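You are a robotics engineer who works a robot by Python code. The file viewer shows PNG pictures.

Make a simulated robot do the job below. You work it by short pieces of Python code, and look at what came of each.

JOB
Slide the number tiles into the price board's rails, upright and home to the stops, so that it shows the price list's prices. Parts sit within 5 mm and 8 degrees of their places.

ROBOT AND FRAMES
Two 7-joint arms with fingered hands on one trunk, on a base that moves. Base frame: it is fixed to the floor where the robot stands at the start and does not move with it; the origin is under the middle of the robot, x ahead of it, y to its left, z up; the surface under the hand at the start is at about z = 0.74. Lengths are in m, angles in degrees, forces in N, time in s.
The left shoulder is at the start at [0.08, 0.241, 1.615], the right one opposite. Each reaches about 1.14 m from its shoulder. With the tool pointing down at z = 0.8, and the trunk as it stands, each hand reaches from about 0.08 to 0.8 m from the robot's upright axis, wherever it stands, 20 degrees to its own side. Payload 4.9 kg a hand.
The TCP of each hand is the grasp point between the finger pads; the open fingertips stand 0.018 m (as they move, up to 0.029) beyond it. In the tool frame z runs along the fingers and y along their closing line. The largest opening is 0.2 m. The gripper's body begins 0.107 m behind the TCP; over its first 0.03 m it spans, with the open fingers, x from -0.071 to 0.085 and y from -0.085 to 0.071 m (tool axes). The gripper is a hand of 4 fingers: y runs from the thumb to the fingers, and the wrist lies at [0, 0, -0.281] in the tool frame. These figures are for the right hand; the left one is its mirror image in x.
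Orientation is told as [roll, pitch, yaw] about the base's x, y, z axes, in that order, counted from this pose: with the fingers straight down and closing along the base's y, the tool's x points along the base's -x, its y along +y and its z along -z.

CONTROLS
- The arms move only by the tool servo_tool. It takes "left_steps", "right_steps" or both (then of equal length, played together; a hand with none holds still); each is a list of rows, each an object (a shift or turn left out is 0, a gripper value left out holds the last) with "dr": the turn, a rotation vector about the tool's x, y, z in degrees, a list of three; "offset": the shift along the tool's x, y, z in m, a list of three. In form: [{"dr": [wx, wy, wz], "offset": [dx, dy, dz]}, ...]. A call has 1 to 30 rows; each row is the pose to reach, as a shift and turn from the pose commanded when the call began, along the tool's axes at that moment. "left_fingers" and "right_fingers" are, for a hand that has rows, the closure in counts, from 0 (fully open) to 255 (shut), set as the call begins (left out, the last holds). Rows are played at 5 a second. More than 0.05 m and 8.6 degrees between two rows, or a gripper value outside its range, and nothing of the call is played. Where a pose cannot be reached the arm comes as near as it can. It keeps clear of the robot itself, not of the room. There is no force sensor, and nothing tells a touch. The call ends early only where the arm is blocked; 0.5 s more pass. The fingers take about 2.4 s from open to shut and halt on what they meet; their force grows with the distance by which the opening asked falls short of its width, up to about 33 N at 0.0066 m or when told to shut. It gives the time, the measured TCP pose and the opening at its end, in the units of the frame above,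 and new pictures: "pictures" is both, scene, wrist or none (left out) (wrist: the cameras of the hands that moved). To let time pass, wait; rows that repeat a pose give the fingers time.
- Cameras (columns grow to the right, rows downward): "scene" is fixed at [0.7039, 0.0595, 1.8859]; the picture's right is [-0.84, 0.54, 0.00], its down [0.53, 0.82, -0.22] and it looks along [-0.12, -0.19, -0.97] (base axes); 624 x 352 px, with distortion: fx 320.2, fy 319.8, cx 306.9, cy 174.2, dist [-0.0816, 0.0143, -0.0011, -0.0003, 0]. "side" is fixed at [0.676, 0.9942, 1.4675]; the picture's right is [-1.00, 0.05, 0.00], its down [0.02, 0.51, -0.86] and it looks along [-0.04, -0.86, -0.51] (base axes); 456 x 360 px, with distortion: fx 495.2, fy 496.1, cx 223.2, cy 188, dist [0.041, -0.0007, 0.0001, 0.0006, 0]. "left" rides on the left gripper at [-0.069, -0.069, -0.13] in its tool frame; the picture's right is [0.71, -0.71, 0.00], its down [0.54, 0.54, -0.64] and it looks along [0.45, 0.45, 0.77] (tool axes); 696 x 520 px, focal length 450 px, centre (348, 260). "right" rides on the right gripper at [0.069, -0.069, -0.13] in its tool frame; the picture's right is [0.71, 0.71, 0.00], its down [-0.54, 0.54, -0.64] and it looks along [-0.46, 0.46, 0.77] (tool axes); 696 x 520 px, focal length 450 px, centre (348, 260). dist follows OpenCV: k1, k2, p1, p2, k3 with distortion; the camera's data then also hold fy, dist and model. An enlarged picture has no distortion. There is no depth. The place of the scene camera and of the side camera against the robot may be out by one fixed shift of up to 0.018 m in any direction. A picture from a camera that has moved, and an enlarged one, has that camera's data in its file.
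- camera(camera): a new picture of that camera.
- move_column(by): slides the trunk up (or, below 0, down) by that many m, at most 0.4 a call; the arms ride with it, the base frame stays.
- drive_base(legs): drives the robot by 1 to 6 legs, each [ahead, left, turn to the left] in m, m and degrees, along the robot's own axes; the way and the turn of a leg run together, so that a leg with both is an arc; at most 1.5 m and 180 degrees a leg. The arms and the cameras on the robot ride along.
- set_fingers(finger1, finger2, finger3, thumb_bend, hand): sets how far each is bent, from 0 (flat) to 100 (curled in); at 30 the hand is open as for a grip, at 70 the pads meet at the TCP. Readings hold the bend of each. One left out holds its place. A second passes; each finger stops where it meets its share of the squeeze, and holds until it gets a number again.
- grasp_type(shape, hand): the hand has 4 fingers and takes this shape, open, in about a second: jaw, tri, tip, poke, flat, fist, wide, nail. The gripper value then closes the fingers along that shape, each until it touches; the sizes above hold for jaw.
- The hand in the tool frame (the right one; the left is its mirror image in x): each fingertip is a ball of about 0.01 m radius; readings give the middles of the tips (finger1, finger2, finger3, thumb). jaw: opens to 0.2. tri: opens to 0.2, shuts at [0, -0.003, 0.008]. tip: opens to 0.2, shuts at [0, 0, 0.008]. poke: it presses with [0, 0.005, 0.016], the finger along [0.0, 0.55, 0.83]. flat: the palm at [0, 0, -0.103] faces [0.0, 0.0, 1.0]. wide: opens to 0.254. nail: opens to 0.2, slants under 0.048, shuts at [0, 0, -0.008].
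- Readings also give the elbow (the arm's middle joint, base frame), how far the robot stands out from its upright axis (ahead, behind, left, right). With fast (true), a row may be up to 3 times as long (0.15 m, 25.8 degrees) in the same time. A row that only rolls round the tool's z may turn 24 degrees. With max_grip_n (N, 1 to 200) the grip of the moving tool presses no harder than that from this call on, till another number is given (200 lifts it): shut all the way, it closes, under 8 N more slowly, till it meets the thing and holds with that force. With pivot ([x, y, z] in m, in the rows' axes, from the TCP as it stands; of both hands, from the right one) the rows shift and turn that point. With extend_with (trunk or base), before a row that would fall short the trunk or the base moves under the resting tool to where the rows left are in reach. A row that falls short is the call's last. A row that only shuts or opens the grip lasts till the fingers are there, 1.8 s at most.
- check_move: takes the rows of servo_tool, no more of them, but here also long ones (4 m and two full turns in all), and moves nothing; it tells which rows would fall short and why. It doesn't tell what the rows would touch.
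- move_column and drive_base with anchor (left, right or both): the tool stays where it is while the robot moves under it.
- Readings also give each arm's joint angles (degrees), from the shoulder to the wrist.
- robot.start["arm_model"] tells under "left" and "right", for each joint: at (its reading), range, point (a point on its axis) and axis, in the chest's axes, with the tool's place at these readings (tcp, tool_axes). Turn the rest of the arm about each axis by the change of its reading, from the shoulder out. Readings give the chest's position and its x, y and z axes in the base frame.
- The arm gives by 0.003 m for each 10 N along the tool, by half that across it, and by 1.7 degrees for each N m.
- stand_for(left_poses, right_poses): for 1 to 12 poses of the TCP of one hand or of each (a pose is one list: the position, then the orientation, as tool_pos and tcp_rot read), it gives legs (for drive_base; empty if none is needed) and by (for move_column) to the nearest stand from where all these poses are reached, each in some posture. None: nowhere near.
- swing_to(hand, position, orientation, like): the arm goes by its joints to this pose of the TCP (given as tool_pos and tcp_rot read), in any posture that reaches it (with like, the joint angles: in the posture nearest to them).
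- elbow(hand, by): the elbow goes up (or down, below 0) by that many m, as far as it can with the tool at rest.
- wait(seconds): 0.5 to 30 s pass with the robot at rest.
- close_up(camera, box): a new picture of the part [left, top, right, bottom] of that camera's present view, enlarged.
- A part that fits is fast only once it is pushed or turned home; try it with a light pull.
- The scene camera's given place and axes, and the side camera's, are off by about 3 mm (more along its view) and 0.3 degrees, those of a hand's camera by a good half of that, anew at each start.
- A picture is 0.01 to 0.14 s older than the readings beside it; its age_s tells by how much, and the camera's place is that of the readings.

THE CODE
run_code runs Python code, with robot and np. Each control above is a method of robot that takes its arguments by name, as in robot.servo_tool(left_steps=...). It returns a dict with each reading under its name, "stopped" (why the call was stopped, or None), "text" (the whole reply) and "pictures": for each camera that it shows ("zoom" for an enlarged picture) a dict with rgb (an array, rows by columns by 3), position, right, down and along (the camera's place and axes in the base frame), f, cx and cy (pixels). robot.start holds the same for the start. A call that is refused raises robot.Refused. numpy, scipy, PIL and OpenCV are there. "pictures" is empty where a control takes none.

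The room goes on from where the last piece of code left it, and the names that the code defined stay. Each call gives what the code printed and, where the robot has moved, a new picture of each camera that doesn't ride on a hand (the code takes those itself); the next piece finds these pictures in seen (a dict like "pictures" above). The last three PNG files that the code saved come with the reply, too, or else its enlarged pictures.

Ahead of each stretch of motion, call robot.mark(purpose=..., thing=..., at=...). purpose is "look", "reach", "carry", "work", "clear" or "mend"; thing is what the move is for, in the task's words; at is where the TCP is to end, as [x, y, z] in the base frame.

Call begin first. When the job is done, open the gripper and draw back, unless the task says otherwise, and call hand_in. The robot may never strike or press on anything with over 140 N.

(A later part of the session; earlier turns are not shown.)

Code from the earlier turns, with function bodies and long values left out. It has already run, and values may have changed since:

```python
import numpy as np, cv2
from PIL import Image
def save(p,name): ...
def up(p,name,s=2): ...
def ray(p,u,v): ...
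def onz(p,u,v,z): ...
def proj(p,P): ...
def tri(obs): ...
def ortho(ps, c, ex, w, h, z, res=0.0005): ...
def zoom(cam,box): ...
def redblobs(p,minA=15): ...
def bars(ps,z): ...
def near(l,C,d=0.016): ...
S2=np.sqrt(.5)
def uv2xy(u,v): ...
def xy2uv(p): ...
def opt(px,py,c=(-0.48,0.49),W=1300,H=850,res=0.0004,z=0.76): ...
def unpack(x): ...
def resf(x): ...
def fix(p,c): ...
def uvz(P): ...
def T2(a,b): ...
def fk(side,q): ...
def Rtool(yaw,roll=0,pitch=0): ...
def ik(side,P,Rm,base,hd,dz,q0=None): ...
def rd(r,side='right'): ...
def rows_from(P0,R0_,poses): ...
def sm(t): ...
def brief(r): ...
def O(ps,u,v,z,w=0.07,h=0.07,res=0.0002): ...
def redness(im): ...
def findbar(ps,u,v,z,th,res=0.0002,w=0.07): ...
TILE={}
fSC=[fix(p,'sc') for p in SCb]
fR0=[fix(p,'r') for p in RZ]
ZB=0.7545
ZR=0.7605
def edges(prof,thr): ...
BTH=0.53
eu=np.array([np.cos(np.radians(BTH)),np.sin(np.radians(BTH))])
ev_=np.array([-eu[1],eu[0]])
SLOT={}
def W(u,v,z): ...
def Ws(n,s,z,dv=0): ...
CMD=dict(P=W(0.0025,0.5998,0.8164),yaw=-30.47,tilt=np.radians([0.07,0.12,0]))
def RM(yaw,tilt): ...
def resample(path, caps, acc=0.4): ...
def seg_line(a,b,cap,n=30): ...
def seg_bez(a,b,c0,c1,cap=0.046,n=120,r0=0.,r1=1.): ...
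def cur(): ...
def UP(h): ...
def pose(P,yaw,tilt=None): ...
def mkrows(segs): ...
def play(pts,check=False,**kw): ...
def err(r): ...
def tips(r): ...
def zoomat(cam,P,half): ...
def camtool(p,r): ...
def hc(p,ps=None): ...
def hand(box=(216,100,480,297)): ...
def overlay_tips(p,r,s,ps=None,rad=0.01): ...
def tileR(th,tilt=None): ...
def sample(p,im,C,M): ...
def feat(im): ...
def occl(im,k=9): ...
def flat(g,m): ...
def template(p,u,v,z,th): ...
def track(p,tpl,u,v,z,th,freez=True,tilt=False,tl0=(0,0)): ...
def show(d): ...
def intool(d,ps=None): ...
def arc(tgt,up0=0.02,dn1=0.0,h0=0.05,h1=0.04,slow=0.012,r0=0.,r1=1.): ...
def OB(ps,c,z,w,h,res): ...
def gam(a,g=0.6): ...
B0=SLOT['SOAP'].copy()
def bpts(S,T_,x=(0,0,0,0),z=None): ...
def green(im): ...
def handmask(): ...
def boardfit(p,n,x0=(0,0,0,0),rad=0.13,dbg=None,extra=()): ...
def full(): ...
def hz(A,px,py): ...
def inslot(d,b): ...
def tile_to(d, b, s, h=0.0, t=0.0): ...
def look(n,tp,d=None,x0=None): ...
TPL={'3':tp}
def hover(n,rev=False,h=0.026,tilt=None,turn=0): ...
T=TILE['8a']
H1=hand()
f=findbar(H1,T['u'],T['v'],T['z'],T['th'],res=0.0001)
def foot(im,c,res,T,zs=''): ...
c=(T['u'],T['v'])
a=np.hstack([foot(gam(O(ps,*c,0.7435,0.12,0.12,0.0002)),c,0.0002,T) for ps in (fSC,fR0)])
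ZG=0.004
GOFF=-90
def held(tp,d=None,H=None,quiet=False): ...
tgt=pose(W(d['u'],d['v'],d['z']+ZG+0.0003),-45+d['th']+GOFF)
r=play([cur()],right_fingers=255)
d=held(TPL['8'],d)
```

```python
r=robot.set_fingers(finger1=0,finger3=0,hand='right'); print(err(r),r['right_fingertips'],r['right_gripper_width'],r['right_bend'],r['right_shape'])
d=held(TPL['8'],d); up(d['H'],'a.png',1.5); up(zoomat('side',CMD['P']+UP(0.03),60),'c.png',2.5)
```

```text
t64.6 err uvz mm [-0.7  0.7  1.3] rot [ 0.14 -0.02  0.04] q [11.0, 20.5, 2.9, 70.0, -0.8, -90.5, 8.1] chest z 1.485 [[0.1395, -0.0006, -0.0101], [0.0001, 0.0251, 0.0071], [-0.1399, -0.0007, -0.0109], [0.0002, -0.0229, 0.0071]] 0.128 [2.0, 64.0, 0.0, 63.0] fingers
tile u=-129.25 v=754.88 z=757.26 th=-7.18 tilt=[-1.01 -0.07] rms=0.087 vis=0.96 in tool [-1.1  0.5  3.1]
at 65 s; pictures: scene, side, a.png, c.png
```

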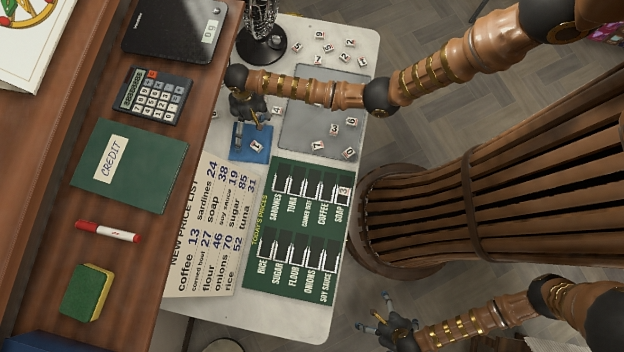

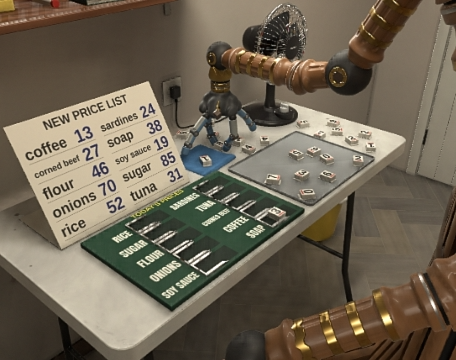

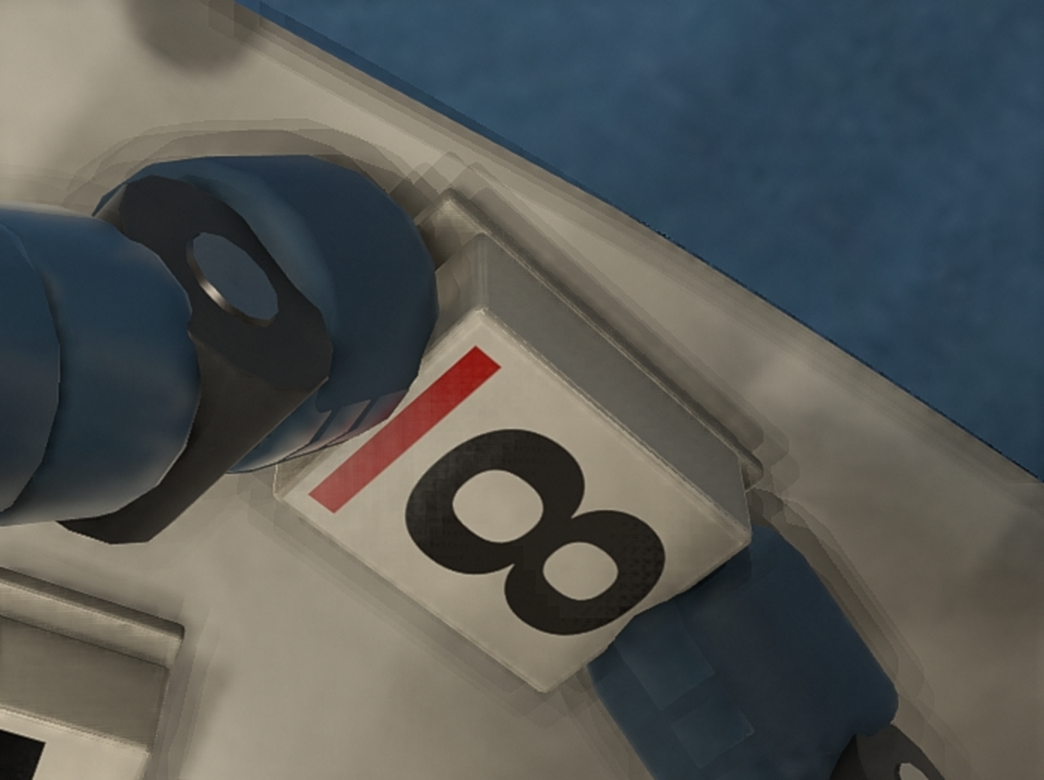

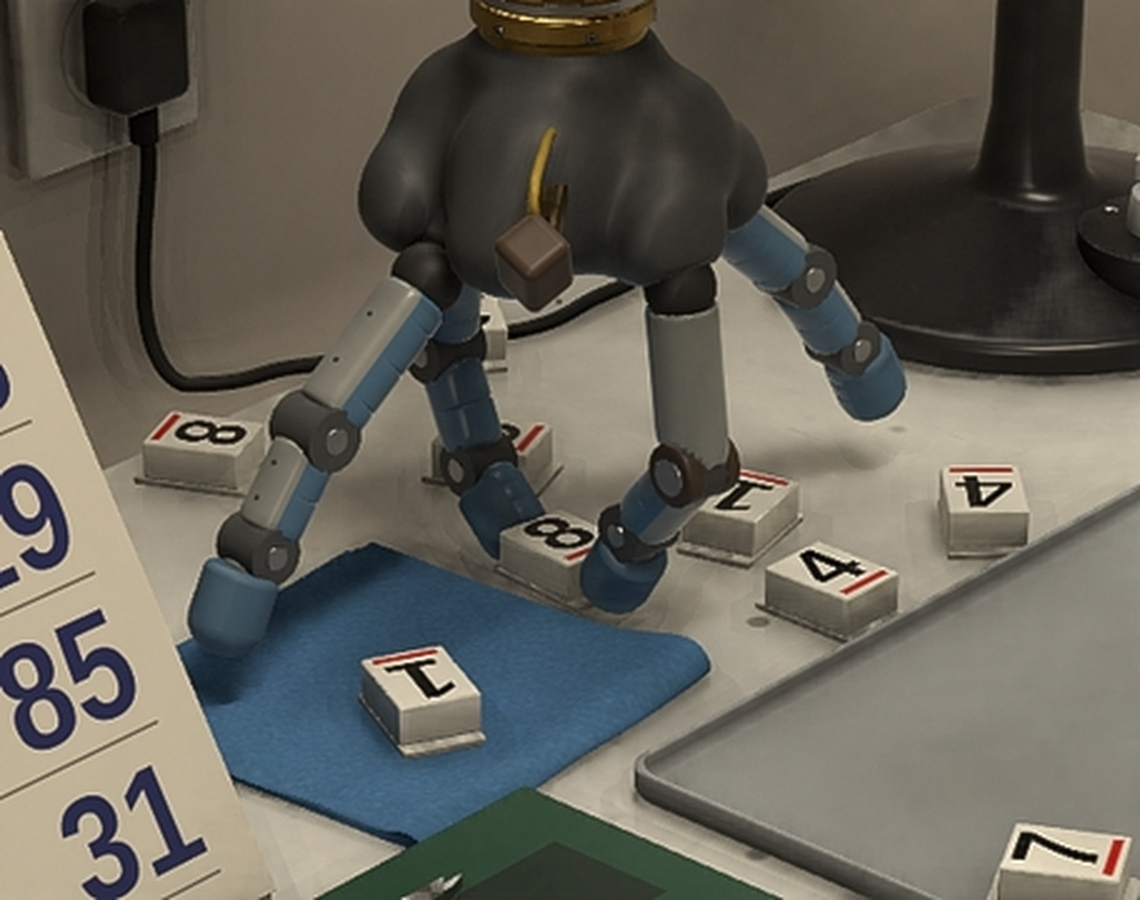

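```python
HS=[((s*0.146,0,-0.013),0.014) for s in(-1,1)]+[((s*0.135,0,-0.035),0.014) for s in(-1,1)]+[((s*0.105,0,-0.068),0.015) for s in(-1,1)]+[((s*0.06,0,-0.11),0.02) for s in(-1,1)]
HS+=[((0,s*0.03,0.007),0.012) for s in(-1,1)]+[((0,s*0.045,-0.012),0.013) for s in(-1,1)]+[((0,s*0.06,-0.05),0.015) for s in(-1,1)]+[((0,s*0.055,-0.11),0.02) for s in(-1,1)]
HS+=[((0,0,-0.135),0.072),((0,0,-0.19),0.045),((0,0,-0.24),0.045),((0,0,-0.281),0.058),((0.078,-0.078,-0.14),0.025)]
HC=np.array([h[0] for h in HS]); HR=np.array([h[1] for h in HS]); WALL=0.96
def obst(X):
    u,v,z=-(X[:,0]+X[:,1])*S2,(X[:,0]-X[:,1])*S2,X[:,2]; o={}
    fr=(0.672+0.58*(z-0.74)-v)*0.865; du=np.maximum(u+0.340,-0.775-u); dz=z-1.005
    A=np.c_[fr,du,dz]; o['sign']=np.linalg.norm(np.maximum(A,0),axis=1)+np.minimum(A.max(1),0)
    o['wall']=WALL-v
    def cyl(cu,cv,r,top):
        A=np.c_[np.hypot(u-cu,v-cv)-r,z-top]; return np.linalg.norm(np.maximum(A,0),axis=1)+np.minimum(A.max(1),0)
    o['fanbase']=np.minimum.reduce([cyl(0.178,0.797,0.103,0.758),cyl(0.178,0.797,0.07,0.772),cyl(0.2,0.745,0.04,0.81),cyl(0.178,0.80,0.025,0.95)])
    o['cage']=np.linalg.norm(np.c_[u-0.17,v-0.775,z-1.0],axis=1)-0.135
    A=np.c_[0.71-v,1.2-z,u+0.04]; o['shelf']=np.linalg.norm(np.maximum(A,0),axis=1)+np.minimum(A.max(1),0)
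    o['trunk']=np.hypot(u+0.328,v-0.009)-0.19
    return o
def clear(pts):
    res={}; pts=[cur()]+list(pts)
    for i in range(1,len(pts)):
        for s in (0.5,1):
            P,y,t=[pts[i-1][k]+(pts[i][k]-pts[i-1][k])*s for k in range(3)]; X=P+HC@RM(y,t).T
            for k,dd in obst(X).items():
                m=(dd-HR).min()
                if m<res.get(k,(9,))[0]: res[k]=(round(float(m),3),i)
    return {k:v for k,v in res.items() if v[0]<0.05}
def entry(n,s,h=0.008): return pose(Ws(n,s,ZB+0.0007+0.0167+0.003+h)+np.r_[uv2xy(0.0013,0.0006),0],-45+BTH+GOFF)
tgt=entry('SOAP',0.084); pts=mkrows(arc(tgt,up0=0.018,dn1=0.008,h0=0.045,h1=0.035)); print(len(pts),clear(pts),[round(p[0][2],3) for p in pts])
robot.mark(purpose='carry',thing='number tile 8 to the SOAP rails',at=list(entry('SOAP',0.08,0)[0]))
r=play(pts); print(err(r),r['right_fingertips'])
d=held(TPL['8']); F_=full(); up(F_,'a.png',1.5); up(zoomat('side',CMD['P']+UP(0.03),60),'c.png',2.5)
```

```text
14 {'sign': (0.023, 5)} [np.float64(0.768), np.float64(0.78), np.float64(0.793), np.float64(0.802), np.float64(0.808), np.float64(0.812), np.float64(0.814), np.float64(0.815), np.float64(0.814), np.float64(0.813), np.float64(0.809), np.float64(0.802), np.float64(0.791), np.float64(0.783)]
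t68.5 err uvz mm [-1.1  1.1  0.5] rot [-0.21 -0.07 -0.13] q [-4.8, -21.6, -13.8, 118.1, -5.3, -96.9, 31.2] chest z 1.4855 [[0.1395, -0.0006, -0.0101], [0.0001, 0.0251, 0.0071], [-0.1399, -0.0007, -0.0109], [0.0002, -0.0229, 0.0071]]
tile u=-298.34 v=375.08 z=779.61 th=0.41 tilt=[-1.77 -0.07] rms=0.212 vis=0.96 in tool [-1.   0.7  3.3]
at 68 s; pictures: scene, side, a.png, c.png
```

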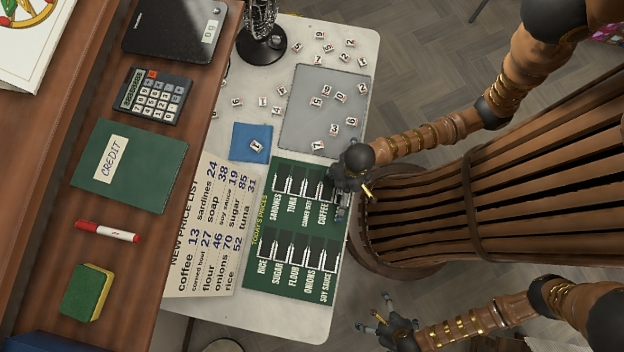

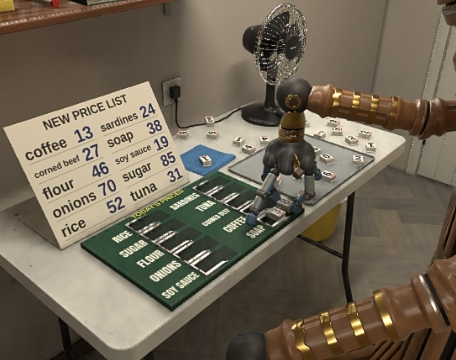

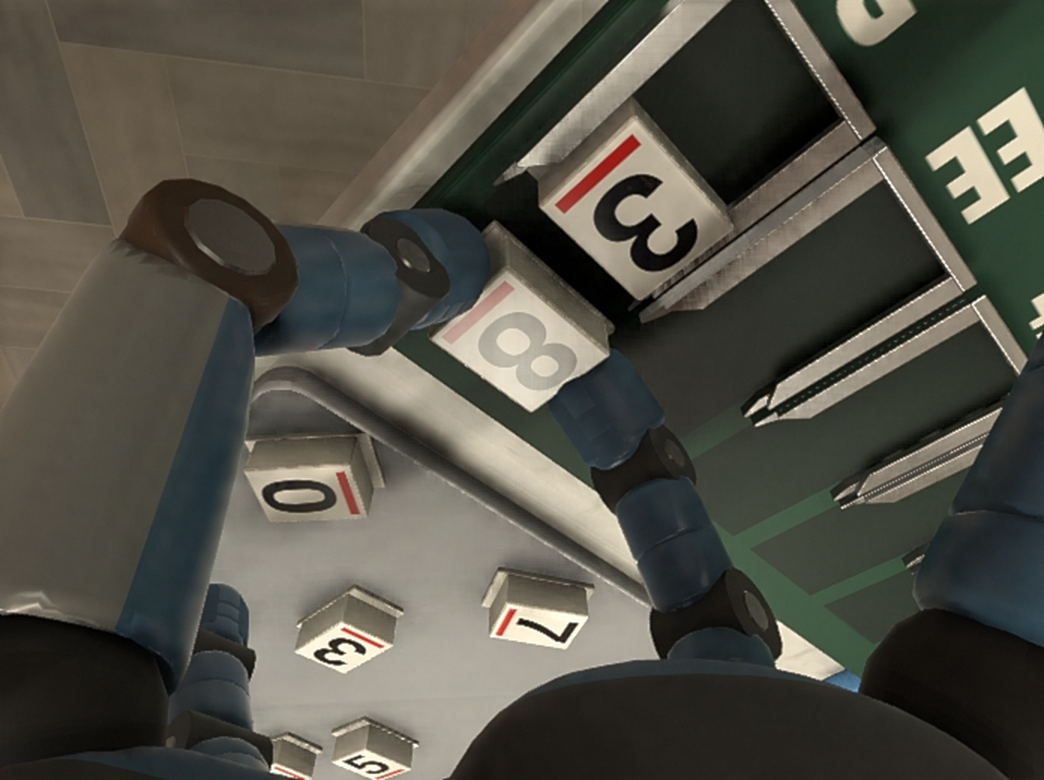

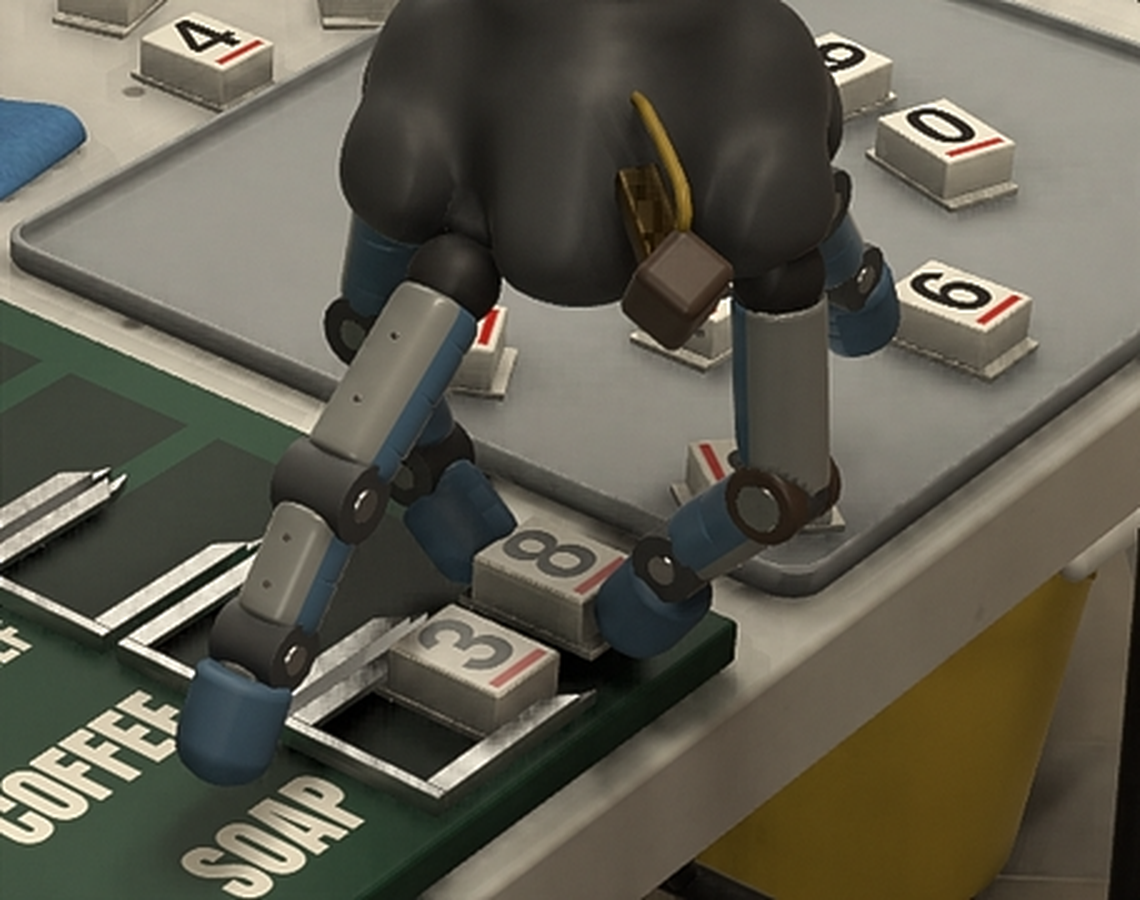

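```python
def track(p,tpl,u,v,z,th,freez=True,tilt=False,tl0=(0,0)):
    x=np.array([u*1000,v*1000,z*1000,th,tl0[0],tl0[1]],float); idx=[0,1,3]+([2] if freez else [])+([4,5] if tilt else [])
    im=cv2.GaussianBlur(np.asarray(p['rgb']).astype(np.float32),(0,0),1.0); B=tpl[2]
    def smp(x): return sample(p,im,W(x[0]/1000,x[1]/1000,x[2]/1000),tileR(x[3],np.radians([x[4],x[5],0])))
    def loc(a,k,s): k=k.astype(np.float32); return (cv2.GaussianBlur(a*k,(0,0),s)+1e-4*np.median(a[k>0]))/(cv2.GaussianBlur(k,(0,0),s)+1e-4)
    for sg in (8,4,2,1.2):
        s=smp(x); m=~occl(s,5+int(sg))&tpl[1]; g=s[...,1]; mf=m.astype(np.float32)
        if sg>2:
            hi=cv2.blur(cv2.dilate(np.where(m,g,0).astype(np.float32),np.ones((45,45),np.uint8)),(31,31)); lo=np.full_like(hi,np.percentile(g[m],8))
        else:
            hi=loc(g,m&(cv2.erode(B,np.ones((9,9)))>0.9),12); lo=loc(g,m&(cv2.dilate(B,np.ones((7,7)))<0.1),8)
        den=np.maximum(hi-lo,12); nb=lambda a:cv2.GaussianBlur(a*mf,(0,0),sg)/np.maximum(cv2.GaussianBlur(mf,(0,0),sg),1e-3)
        tb=nb(B); gy,gx=np.gradient(tb); k=m&(np.hypot(gx,gy)>0.03/sg); ii=idx if sg<=4 else [0,1,3]
        def f(y):
            xx=x.copy(); xx[ii]=y; return (nb(np.clip((smp(xx)[...,1]-lo)/den,0,1).astype(np.float32))-tb)[k]
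        for it in range(8):
            y=x[ii].copy(); r0=f(y); J=np.stack([(f(y+0.1*e)-f(y-0.1*e))/0.2 for e in np.eye(len(y))],1)
            ww=1/np.sqrt(1+(r0/0.15)**2); dx=np.linalg.lstsq(J*ww[:,None],-r0*ww,rcond=None)[0]; x[ii]=y+np.clip(dx,-2,2)
            if abs(dx).max()<0.01: break
    return dict(u=x[0]/1000,v=x[1]/1000,z=x[2]/1000,th=x[3],tilt=x[4:6].round(2),rms=float(np.sqrt(np.mean(r0**2))),vis=float(m.mean()))
def binz(tp):
    g,m=tp[0].astype(np.float32),tp[1]
    def loc(a,k,s): k=k.astype(np.float32); return (cv2.GaussianBlur(a*k,(0,0),s)+1e-4*np.median(a[k>0]))/(cv2.GaussianBlur(k,(0,0),s)+1e-4)
    thr=(np.percentile(g[m],8)+np.percentile(g[m],80))/2; dk=((g<thr)&m).astype(np.uint8); wt=((g>=thr)&m).astype(np.uint8)
    lo=loc(g,cv2.erode(dk,np.ones((7,7)))>0,8); hi=loc(g,cv2.erode(wt,np.ones((9,9)))>0,12)
    B=np.clip(((g-lo)/np.maximum(hi-lo,0.05)-0.5)*1.25+0.5,0,1).astype(np.float32); return (g,m,B)
TPL={k:binz(v) for k,v in TPL.items()}
d=held(TPL['8'])
EXCL=[[(0,335),(100,230),(130,180),(190,165),(260,190),(300,215),(360,210),(400,195),(470,205),(500,250),(485,310),(440,340),(370,368),(270,370),(255,480),(225,570),(255,590),(265,720),(290,780),(0,780)],
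 [(535,400),(600,335),(640,350),(675,410),(710,460),(715,510),(745,560),(785,580),(798,640),(790,660),(850,670),(870,625),(905,590),(915,480),(960,380),(1044,270),(1044,780),(435,780),(480,690),(560,660),(640,650),(640,600),(605,520),(580,470)]]
def handmask():
    m=np.ones((780,1044),np.uint8)
    for p in EXCL: cv2.fillPoly(m,[np.array(p)],0)
    return m
HM=handmask()
def look(n,tp,d=None,x0=None,dbg=None,extra=()):
    d=held(tp,d); F_=full(); q=np.array([d['u'],d['v']])-B0; s,t=q@eu,q@ev_
    # hide the held tile in the picture
    global HM
    HM=handmask(); M=tileR(d['th']); C=W(d['u'],d['v'],d['z'])
    cs=np.array([C+M@np.array([x,y*(1 if z==0 else 1.22),z]) for x in(-.016,.016) for y in(-.02,.02) for z in(0,-.017)])
    cv2.fillConvexPoly(HM,cv2.convexHull((proj(F_,cs)*1.5).astype(np.int32)),0)
    b=boardfit(F_,n,x0=x0 if x0 is not None else (1.1,0,0.3,0),dbg=dbg,extra=extra); q,a=inslot(d,b); a=(a+180)%360-180
    print('board',b['x'].round(2),round(b['rms'],3),b['n'],'| tile s,t,h',q.round(2),'yaw',round(a,2)); b['F']=F_; return d,b
d,b=look('SOAP',TPL['8'],dbg='a.png')
d3=track(hc(zoom('right',[320,30,520,230])),TPL['3'],-0.339,0.374,0.772,0.5,tilt=True); print(show(d3),inslot(d3,b))
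Image.fromarray((np.hstack([TPL[k][2]*TPL[k][1] for k in TPL])*255).astype(np.uint8)).save('b.png')
```

```text
tile u=-298.58 v=374.80 z=780.10 th=0.44 tilt=[-1.66 -0.4 ] rms=0.084 vis=0.96 in tool [-0.7  0.4  2.8]
tile u=-298.58 v=374.81 z=780.10 th=0.44 tilt=[-1.65 -0.4 ] rms=0.084 vis=0.96 in tool [-0.8  0.4  2.8]
board [ 0.42 -1.51 -0.03 -0.31] 0.116 3123 | tile s,t,h [85.63  2.58 25.62] yaw 0.22
u=-338.83 v=372.00 z=772.09 th=0.88 tilt=[-0.6   0.82] rms=0.027 vis=0.97 (array([45.3732571 , -0.07634251, 17.61411841]), np.float64(0.6641847939920833))
at 68 s; pictures: a.png, b.png
```

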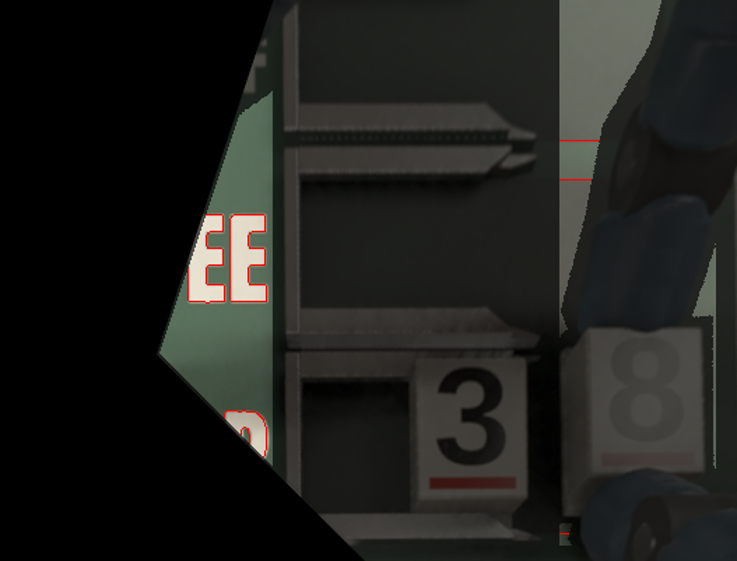

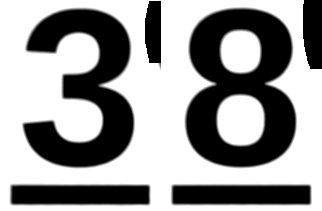

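```python
p1=tile_to(d,b,0.0815,0.0011)
a=cur(); r=play(mkrows(seg_bez(a,p1,np.r_[(p1[0]-a[0])[:2]*0.5,0],UP(0.003),cap=0.004))); print(err(r),tips(r))
d=held(TPL['8'],dict(d,u=d['u']-0.004,v=d['v']-0.0026,z=d['z']-0.0078))
r=play([cur()],right_fingers=197); print(err(r),r['right_fingertips'],r['right_gripper_width'],r['right_shape'])
d,b=look('SOAP',TPL['8'],d); up(b['F'],'a.png',1.5); up(zoomat('side',CMD['P']+UP(0.03),60),'c.png',2.5)
```

```text
t69.3 err uvz mm [-0.5 -1.4  1.1] rot [-0.28 -0.    0.09] q [-5.0, -21.8, -14.2, 117.0, -5.5, -95.7, 31.7] chest z 1.4855 f2 [0.0001, 0.0251, 0.0071] th [0.0002, -0.0229, 0.0071] bend [2.0, 64.0, 0.0, 63.0] w 0.1281
tile u=-302.87 v=371.95 z=772.70 th=0.17 tilt=[-1.71 -0.13] rms=0.081 vis=0.96 in tool [-0.6  0.1  2.4]
t70.8 err uvz mm [-0.3 -1.4  0.7] rot [-0.21 -0.07  0.09] q [-5.0, -21.8, -14.1, 117.0, -5.4, -95.6, 31.7] chest z 1.4854 [[0.1448, 0.0006, -0.0128], [-0.0008, 0.0321, 0.0075], [-0.146, -0.0002, -0.0129], [-0.0006, -0.0319, 0.0083]] 0.0454 tip
tile u=-302.90 v=371.75 z=772.81 th=0.47 tilt=[-0.83 -0.13] rms=0.074 vis=0.96 in tool [-0.5 -0.1  2.3]
board [-0.51 -2.07  2.07 -0.8 ] 0.113 3261 | tile s,t,h [82.23  0.2  16.24] yaw 0.74
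at 71 s; pictures: scene, side, a.png, c.png
```

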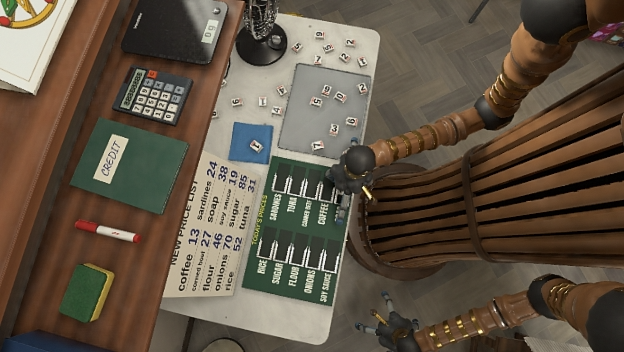

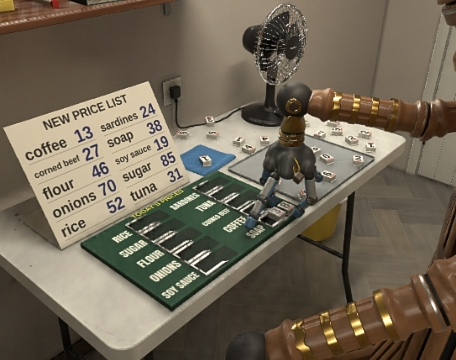

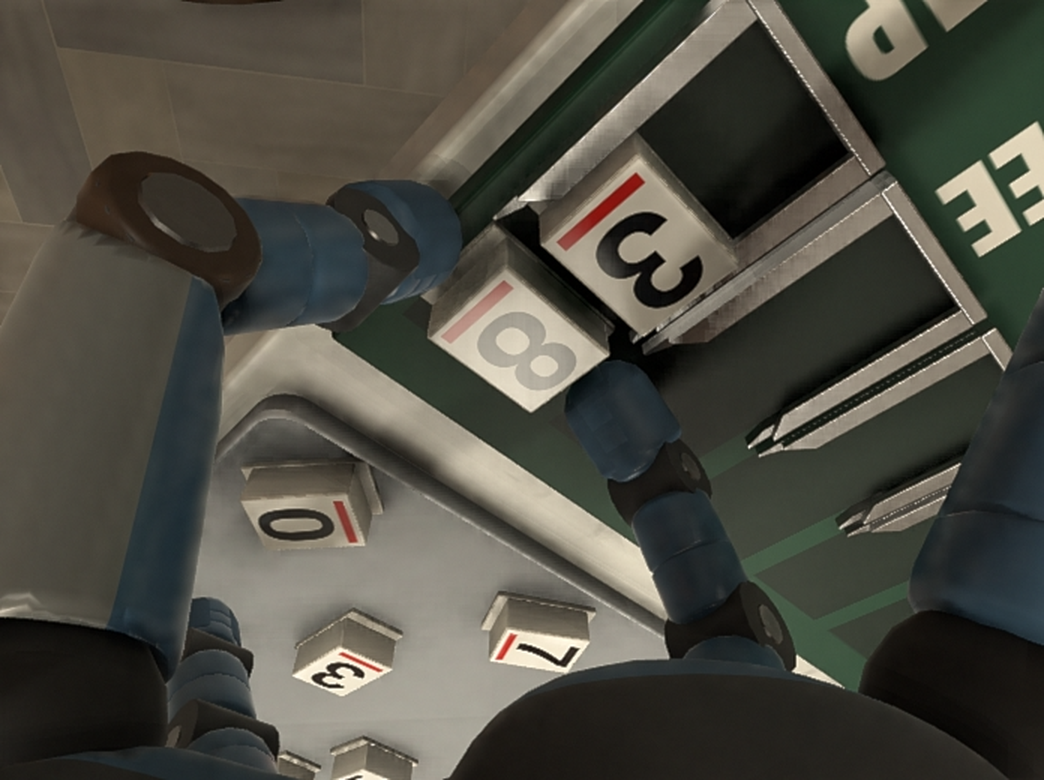

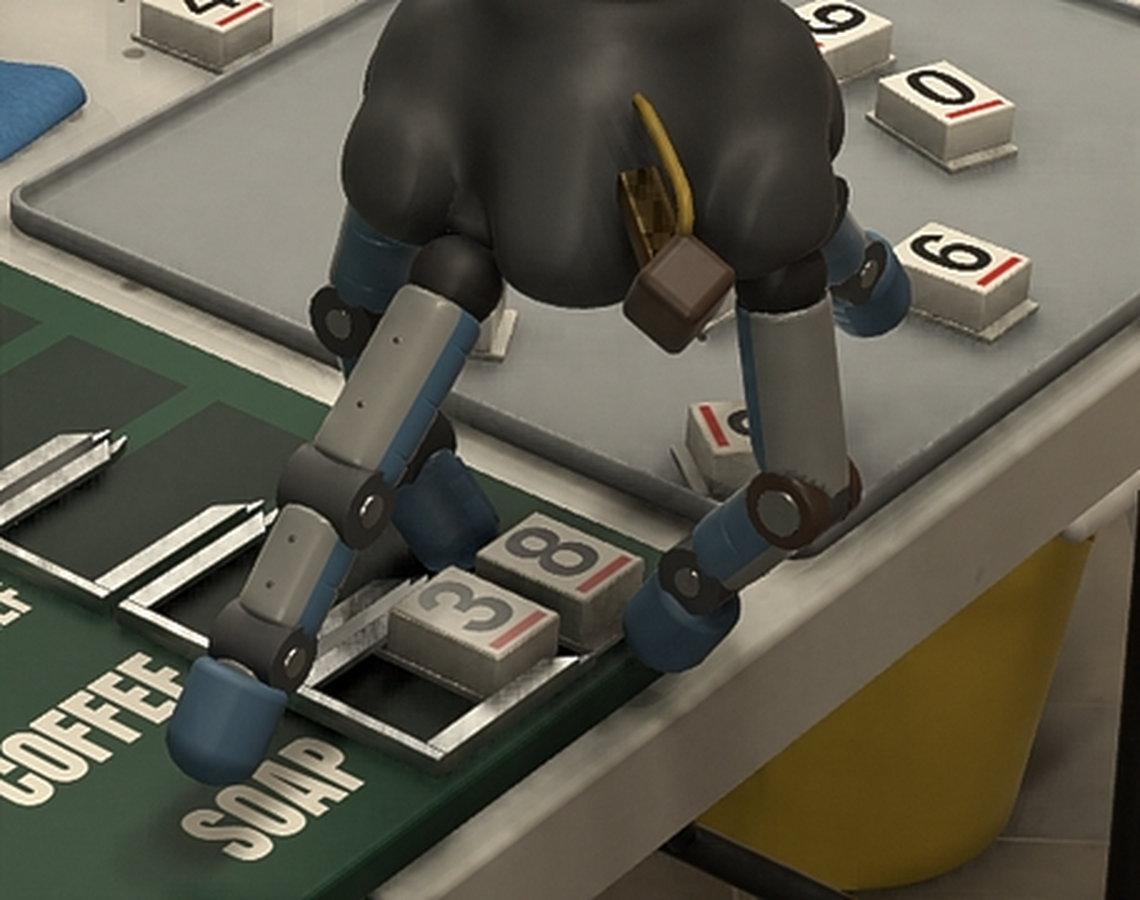

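```python
e1=np.r_[uv2xy(*eu),0]; e2=np.r_[uv2xy(*ev_),0]
C8=W(d['u'],d['v'],d['z']); s8=inslot(d,b)[0][0]/1000-0.001; yb=-45+BTH+GOFF
def at_s(s,dz=0.0048): return pose(C8+e1*(s-s8)+UP(dz),yb)
robot.mark(purpose='work',thing='push the SOAP tiles home to the stop',at=list(at_s(0.0695)[0]))
r=play(mkrows(seg_bez(cur(),at_s(s8+0.032),UP(0.002)+e1*0.004,-e1*0.01,cap=0.02))); print(err(r),tips(r))
r=play([cur()]+mkrows(seg_line(cur(),at_s(0.075),0.01)),right_fingers=248); print(err(r),r['right_fingertips'],r['right_gripper_width'])
F_=full(); up(F_,'a.png',1.5); up(zoomat('side',CMD['P']+UP(0.01),38),'c.png',2.5)
Hh=hc(zoom('right',[300,20,560,270]))
d3=track(Hh,TPL['3'],*(SLOT['SOAP']+eu*0.0195),0.772,0.5,tilt=True); d8=track(Hh,TPL['8'],*(SLOT['SOAP']+eu*0.0475),0.772,0.5,tilt=True)
HM=handmask(); b=boardfit(F_,'SOAP',x0=(0,-1.5,1,0)); print(b['x'],b['rms'])
for x in(d3,d8): print(show(x),inslot(x,b),intool(x))
```

```text
t71.8 err uvz mm [-2.   0.5 -0.5] rot [-0.21 -0.07 -0.13] q [-4.2, -24.0, -10.6, 119.1, -4.4, -95.3, 27.7] chest z 1.4855 f2 [-0.0008, 0.0321, 0.0075] th [-0.0006, -0.0319, 0.0083] bend [0.0, 61.0, 0.0, 61.0] w 0.0451
t74.1 err uvz mm [-1.1 -0.9  1. ] rot [-0.28 -0.   -0.13] q [-5.0, -21.3, -15.0, 117.0, -5.7, -96.2, 32.6] chest z 1.4855 [[0.1209, -0.0002, 0.0057], [0.0005, 0.0071, 0.0039], [-0.1242, 0.0003, 0.0032], [0.0, -0.0065, 0.0048]] 0.0082
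[ 0.75333057 -1.72275151  1.95199413 -0.29767835] 0.3111084042904408
u=-360.93 v=373.32 z=772.64 th=-0.37 tilt=[-0.49  0.85] rms=0.031 vis=0.97 (array([22.94254979,  1.5570394 , 16.18361451]), np.float64(-0.6053048071501239)) [0.05177999 0.00211164 0.00497011]
u=-332.61 v=373.33 z=772.35 th=-0.84 tilt=[-0.71  0.33] rms=0.123 vis=0.94 (array([51.26998228,  1.45278478, 15.90174927]), np.float64(-1.0690941325904264)) [0.02345348 0.00186021 0.00525198]
at 74 s; pictures: scene, side, a.png, c.png
```

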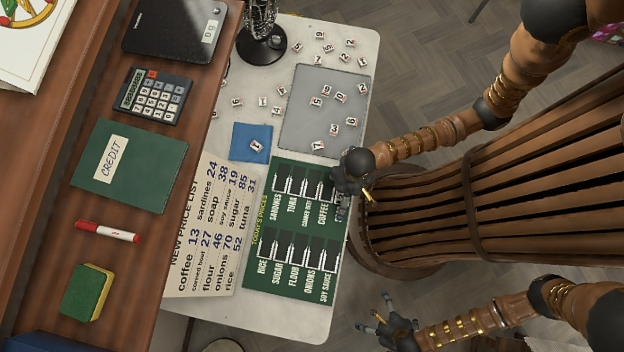

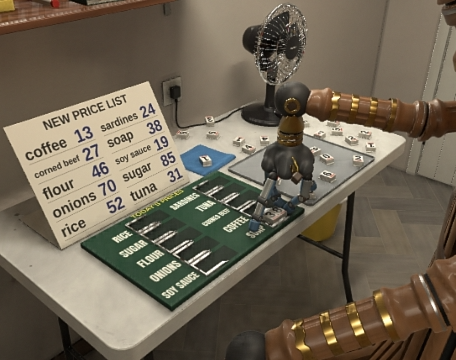

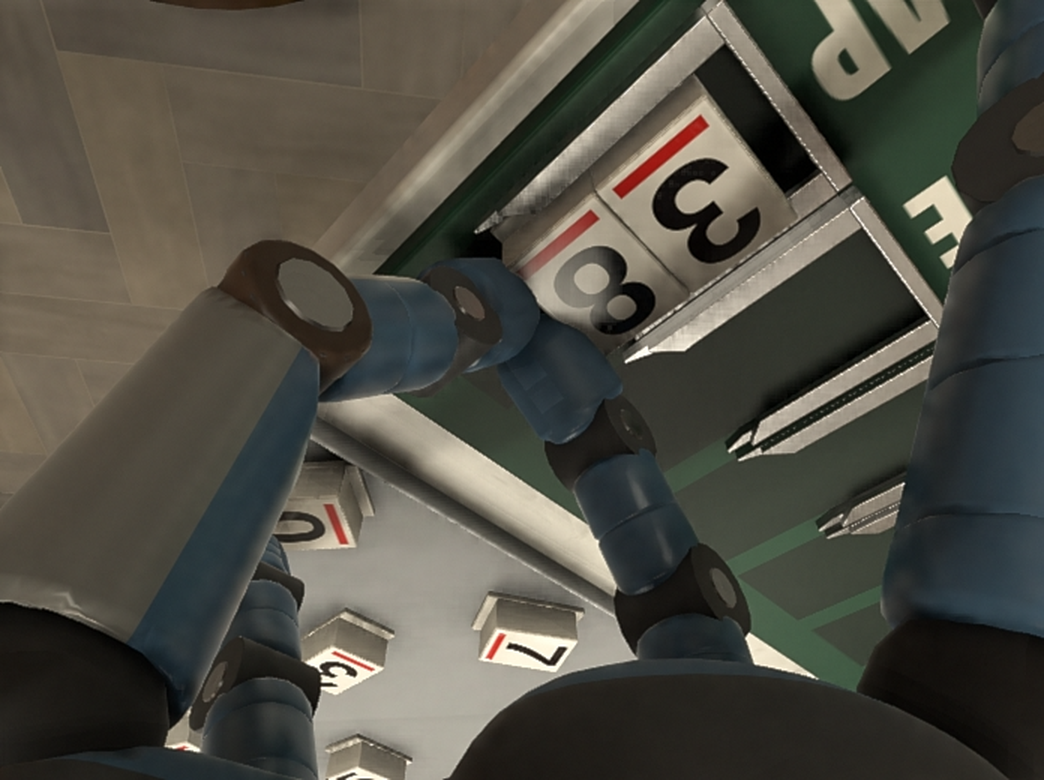

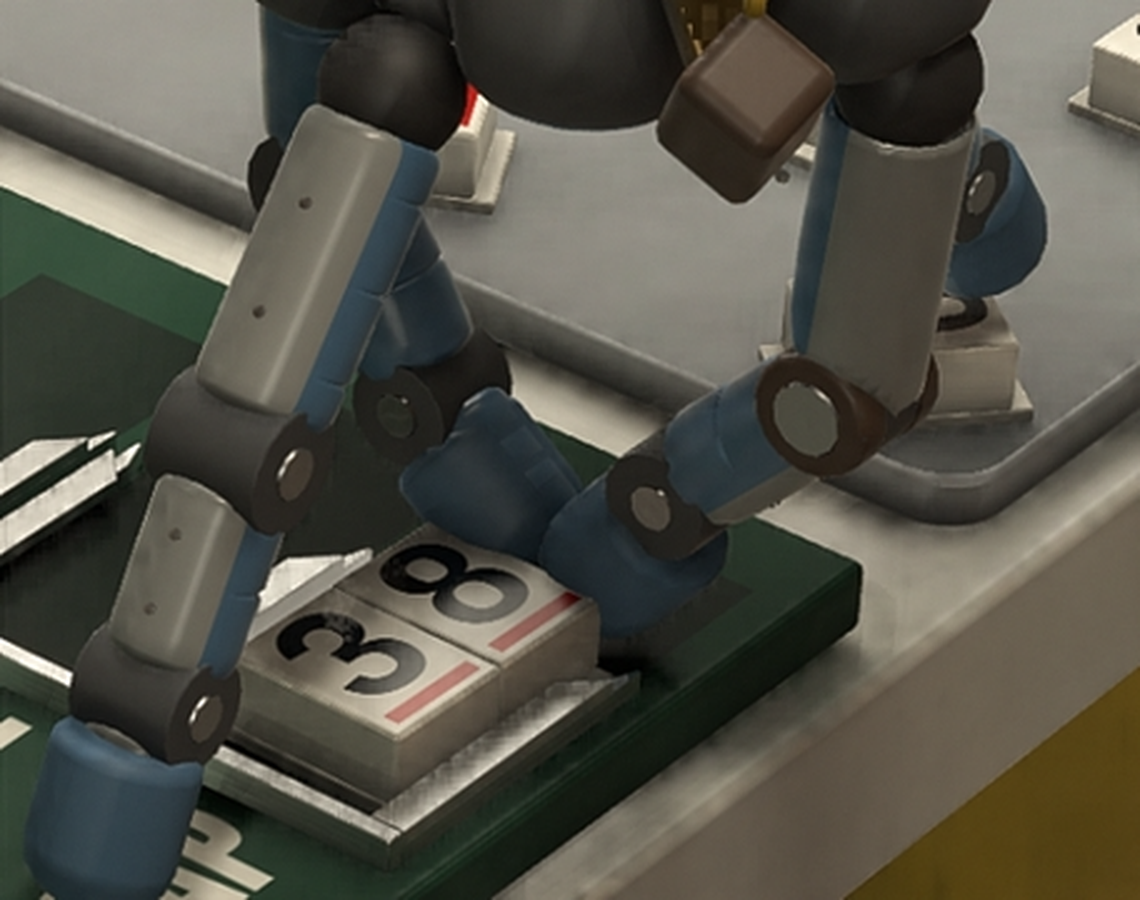

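```python
a=cur(); r=play(mkrows(seg_line(a,pose(a[0]-e1*0.0093,a[1]),0.005))); print(err(r),r['right_fingertips'],r['right_gripper_width'])
F_=full(); up(F_,'a.png',1.5); up(zoomat('side',CMD['P']+UP(0.01),38),'c.png',2.5)
Hh=hc(zoom('right',[300,20,560,270]))
d3=track(Hh,TPL['3'],d3['u']-0.009,d3['v'],0.7726,0.5,tilt=True); d8=track(Hh,TPL['8'],d8['u']-0.009,d8['v'],0.7726,0.5,tilt=True)
for x in(d3,d8): print(show(x),inslot(x,b),intool(x))
Image.fromarray(gam(OB(F_,SLOT['SOAP']+eu*0.03+ev_*0.02,ZR+0.002,0.14,0.12,0.00015))).save('b.png')
```

```text
t75.2 err uvz mm [-0.3 -1.2  1.8] rot [-0.28 -0.   -0.13] q [-5.2, -20.6, -16.0, 116.4, -5.8, -96.3, 33.7] chest z 1.4855 [[0.1437, -0.0003, -0.0108], [0.0008, 0.0126, 0.0086], [-0.1442, -0.0009, -0.011], [0.0001, -0.0122, 0.0076]] 0.0044
u=-369.77 v=373.36 z=772.77 th=0.91 tilt=[-0.46  0.67] rms=0.032 vis=0.97 (array([14.1011818 ,  1.6321576 , 16.31930553]), np.float64(0.6769301480141889)) [0.05132085 0.00223269 0.00483442]
u=-341.65 v=373.44 z=773.10 th=0.44 tilt=[-1.23  0.35] rms=0.077 vis=0.96 (array([42.22404533,  1.59788634, 16.6472106 ]), np.float64(0.21217930579380623)) [0.02319854 0.00205231 0.00450651]
at 75 s; pictures: scene, side, a.png, c.png, b.png
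```

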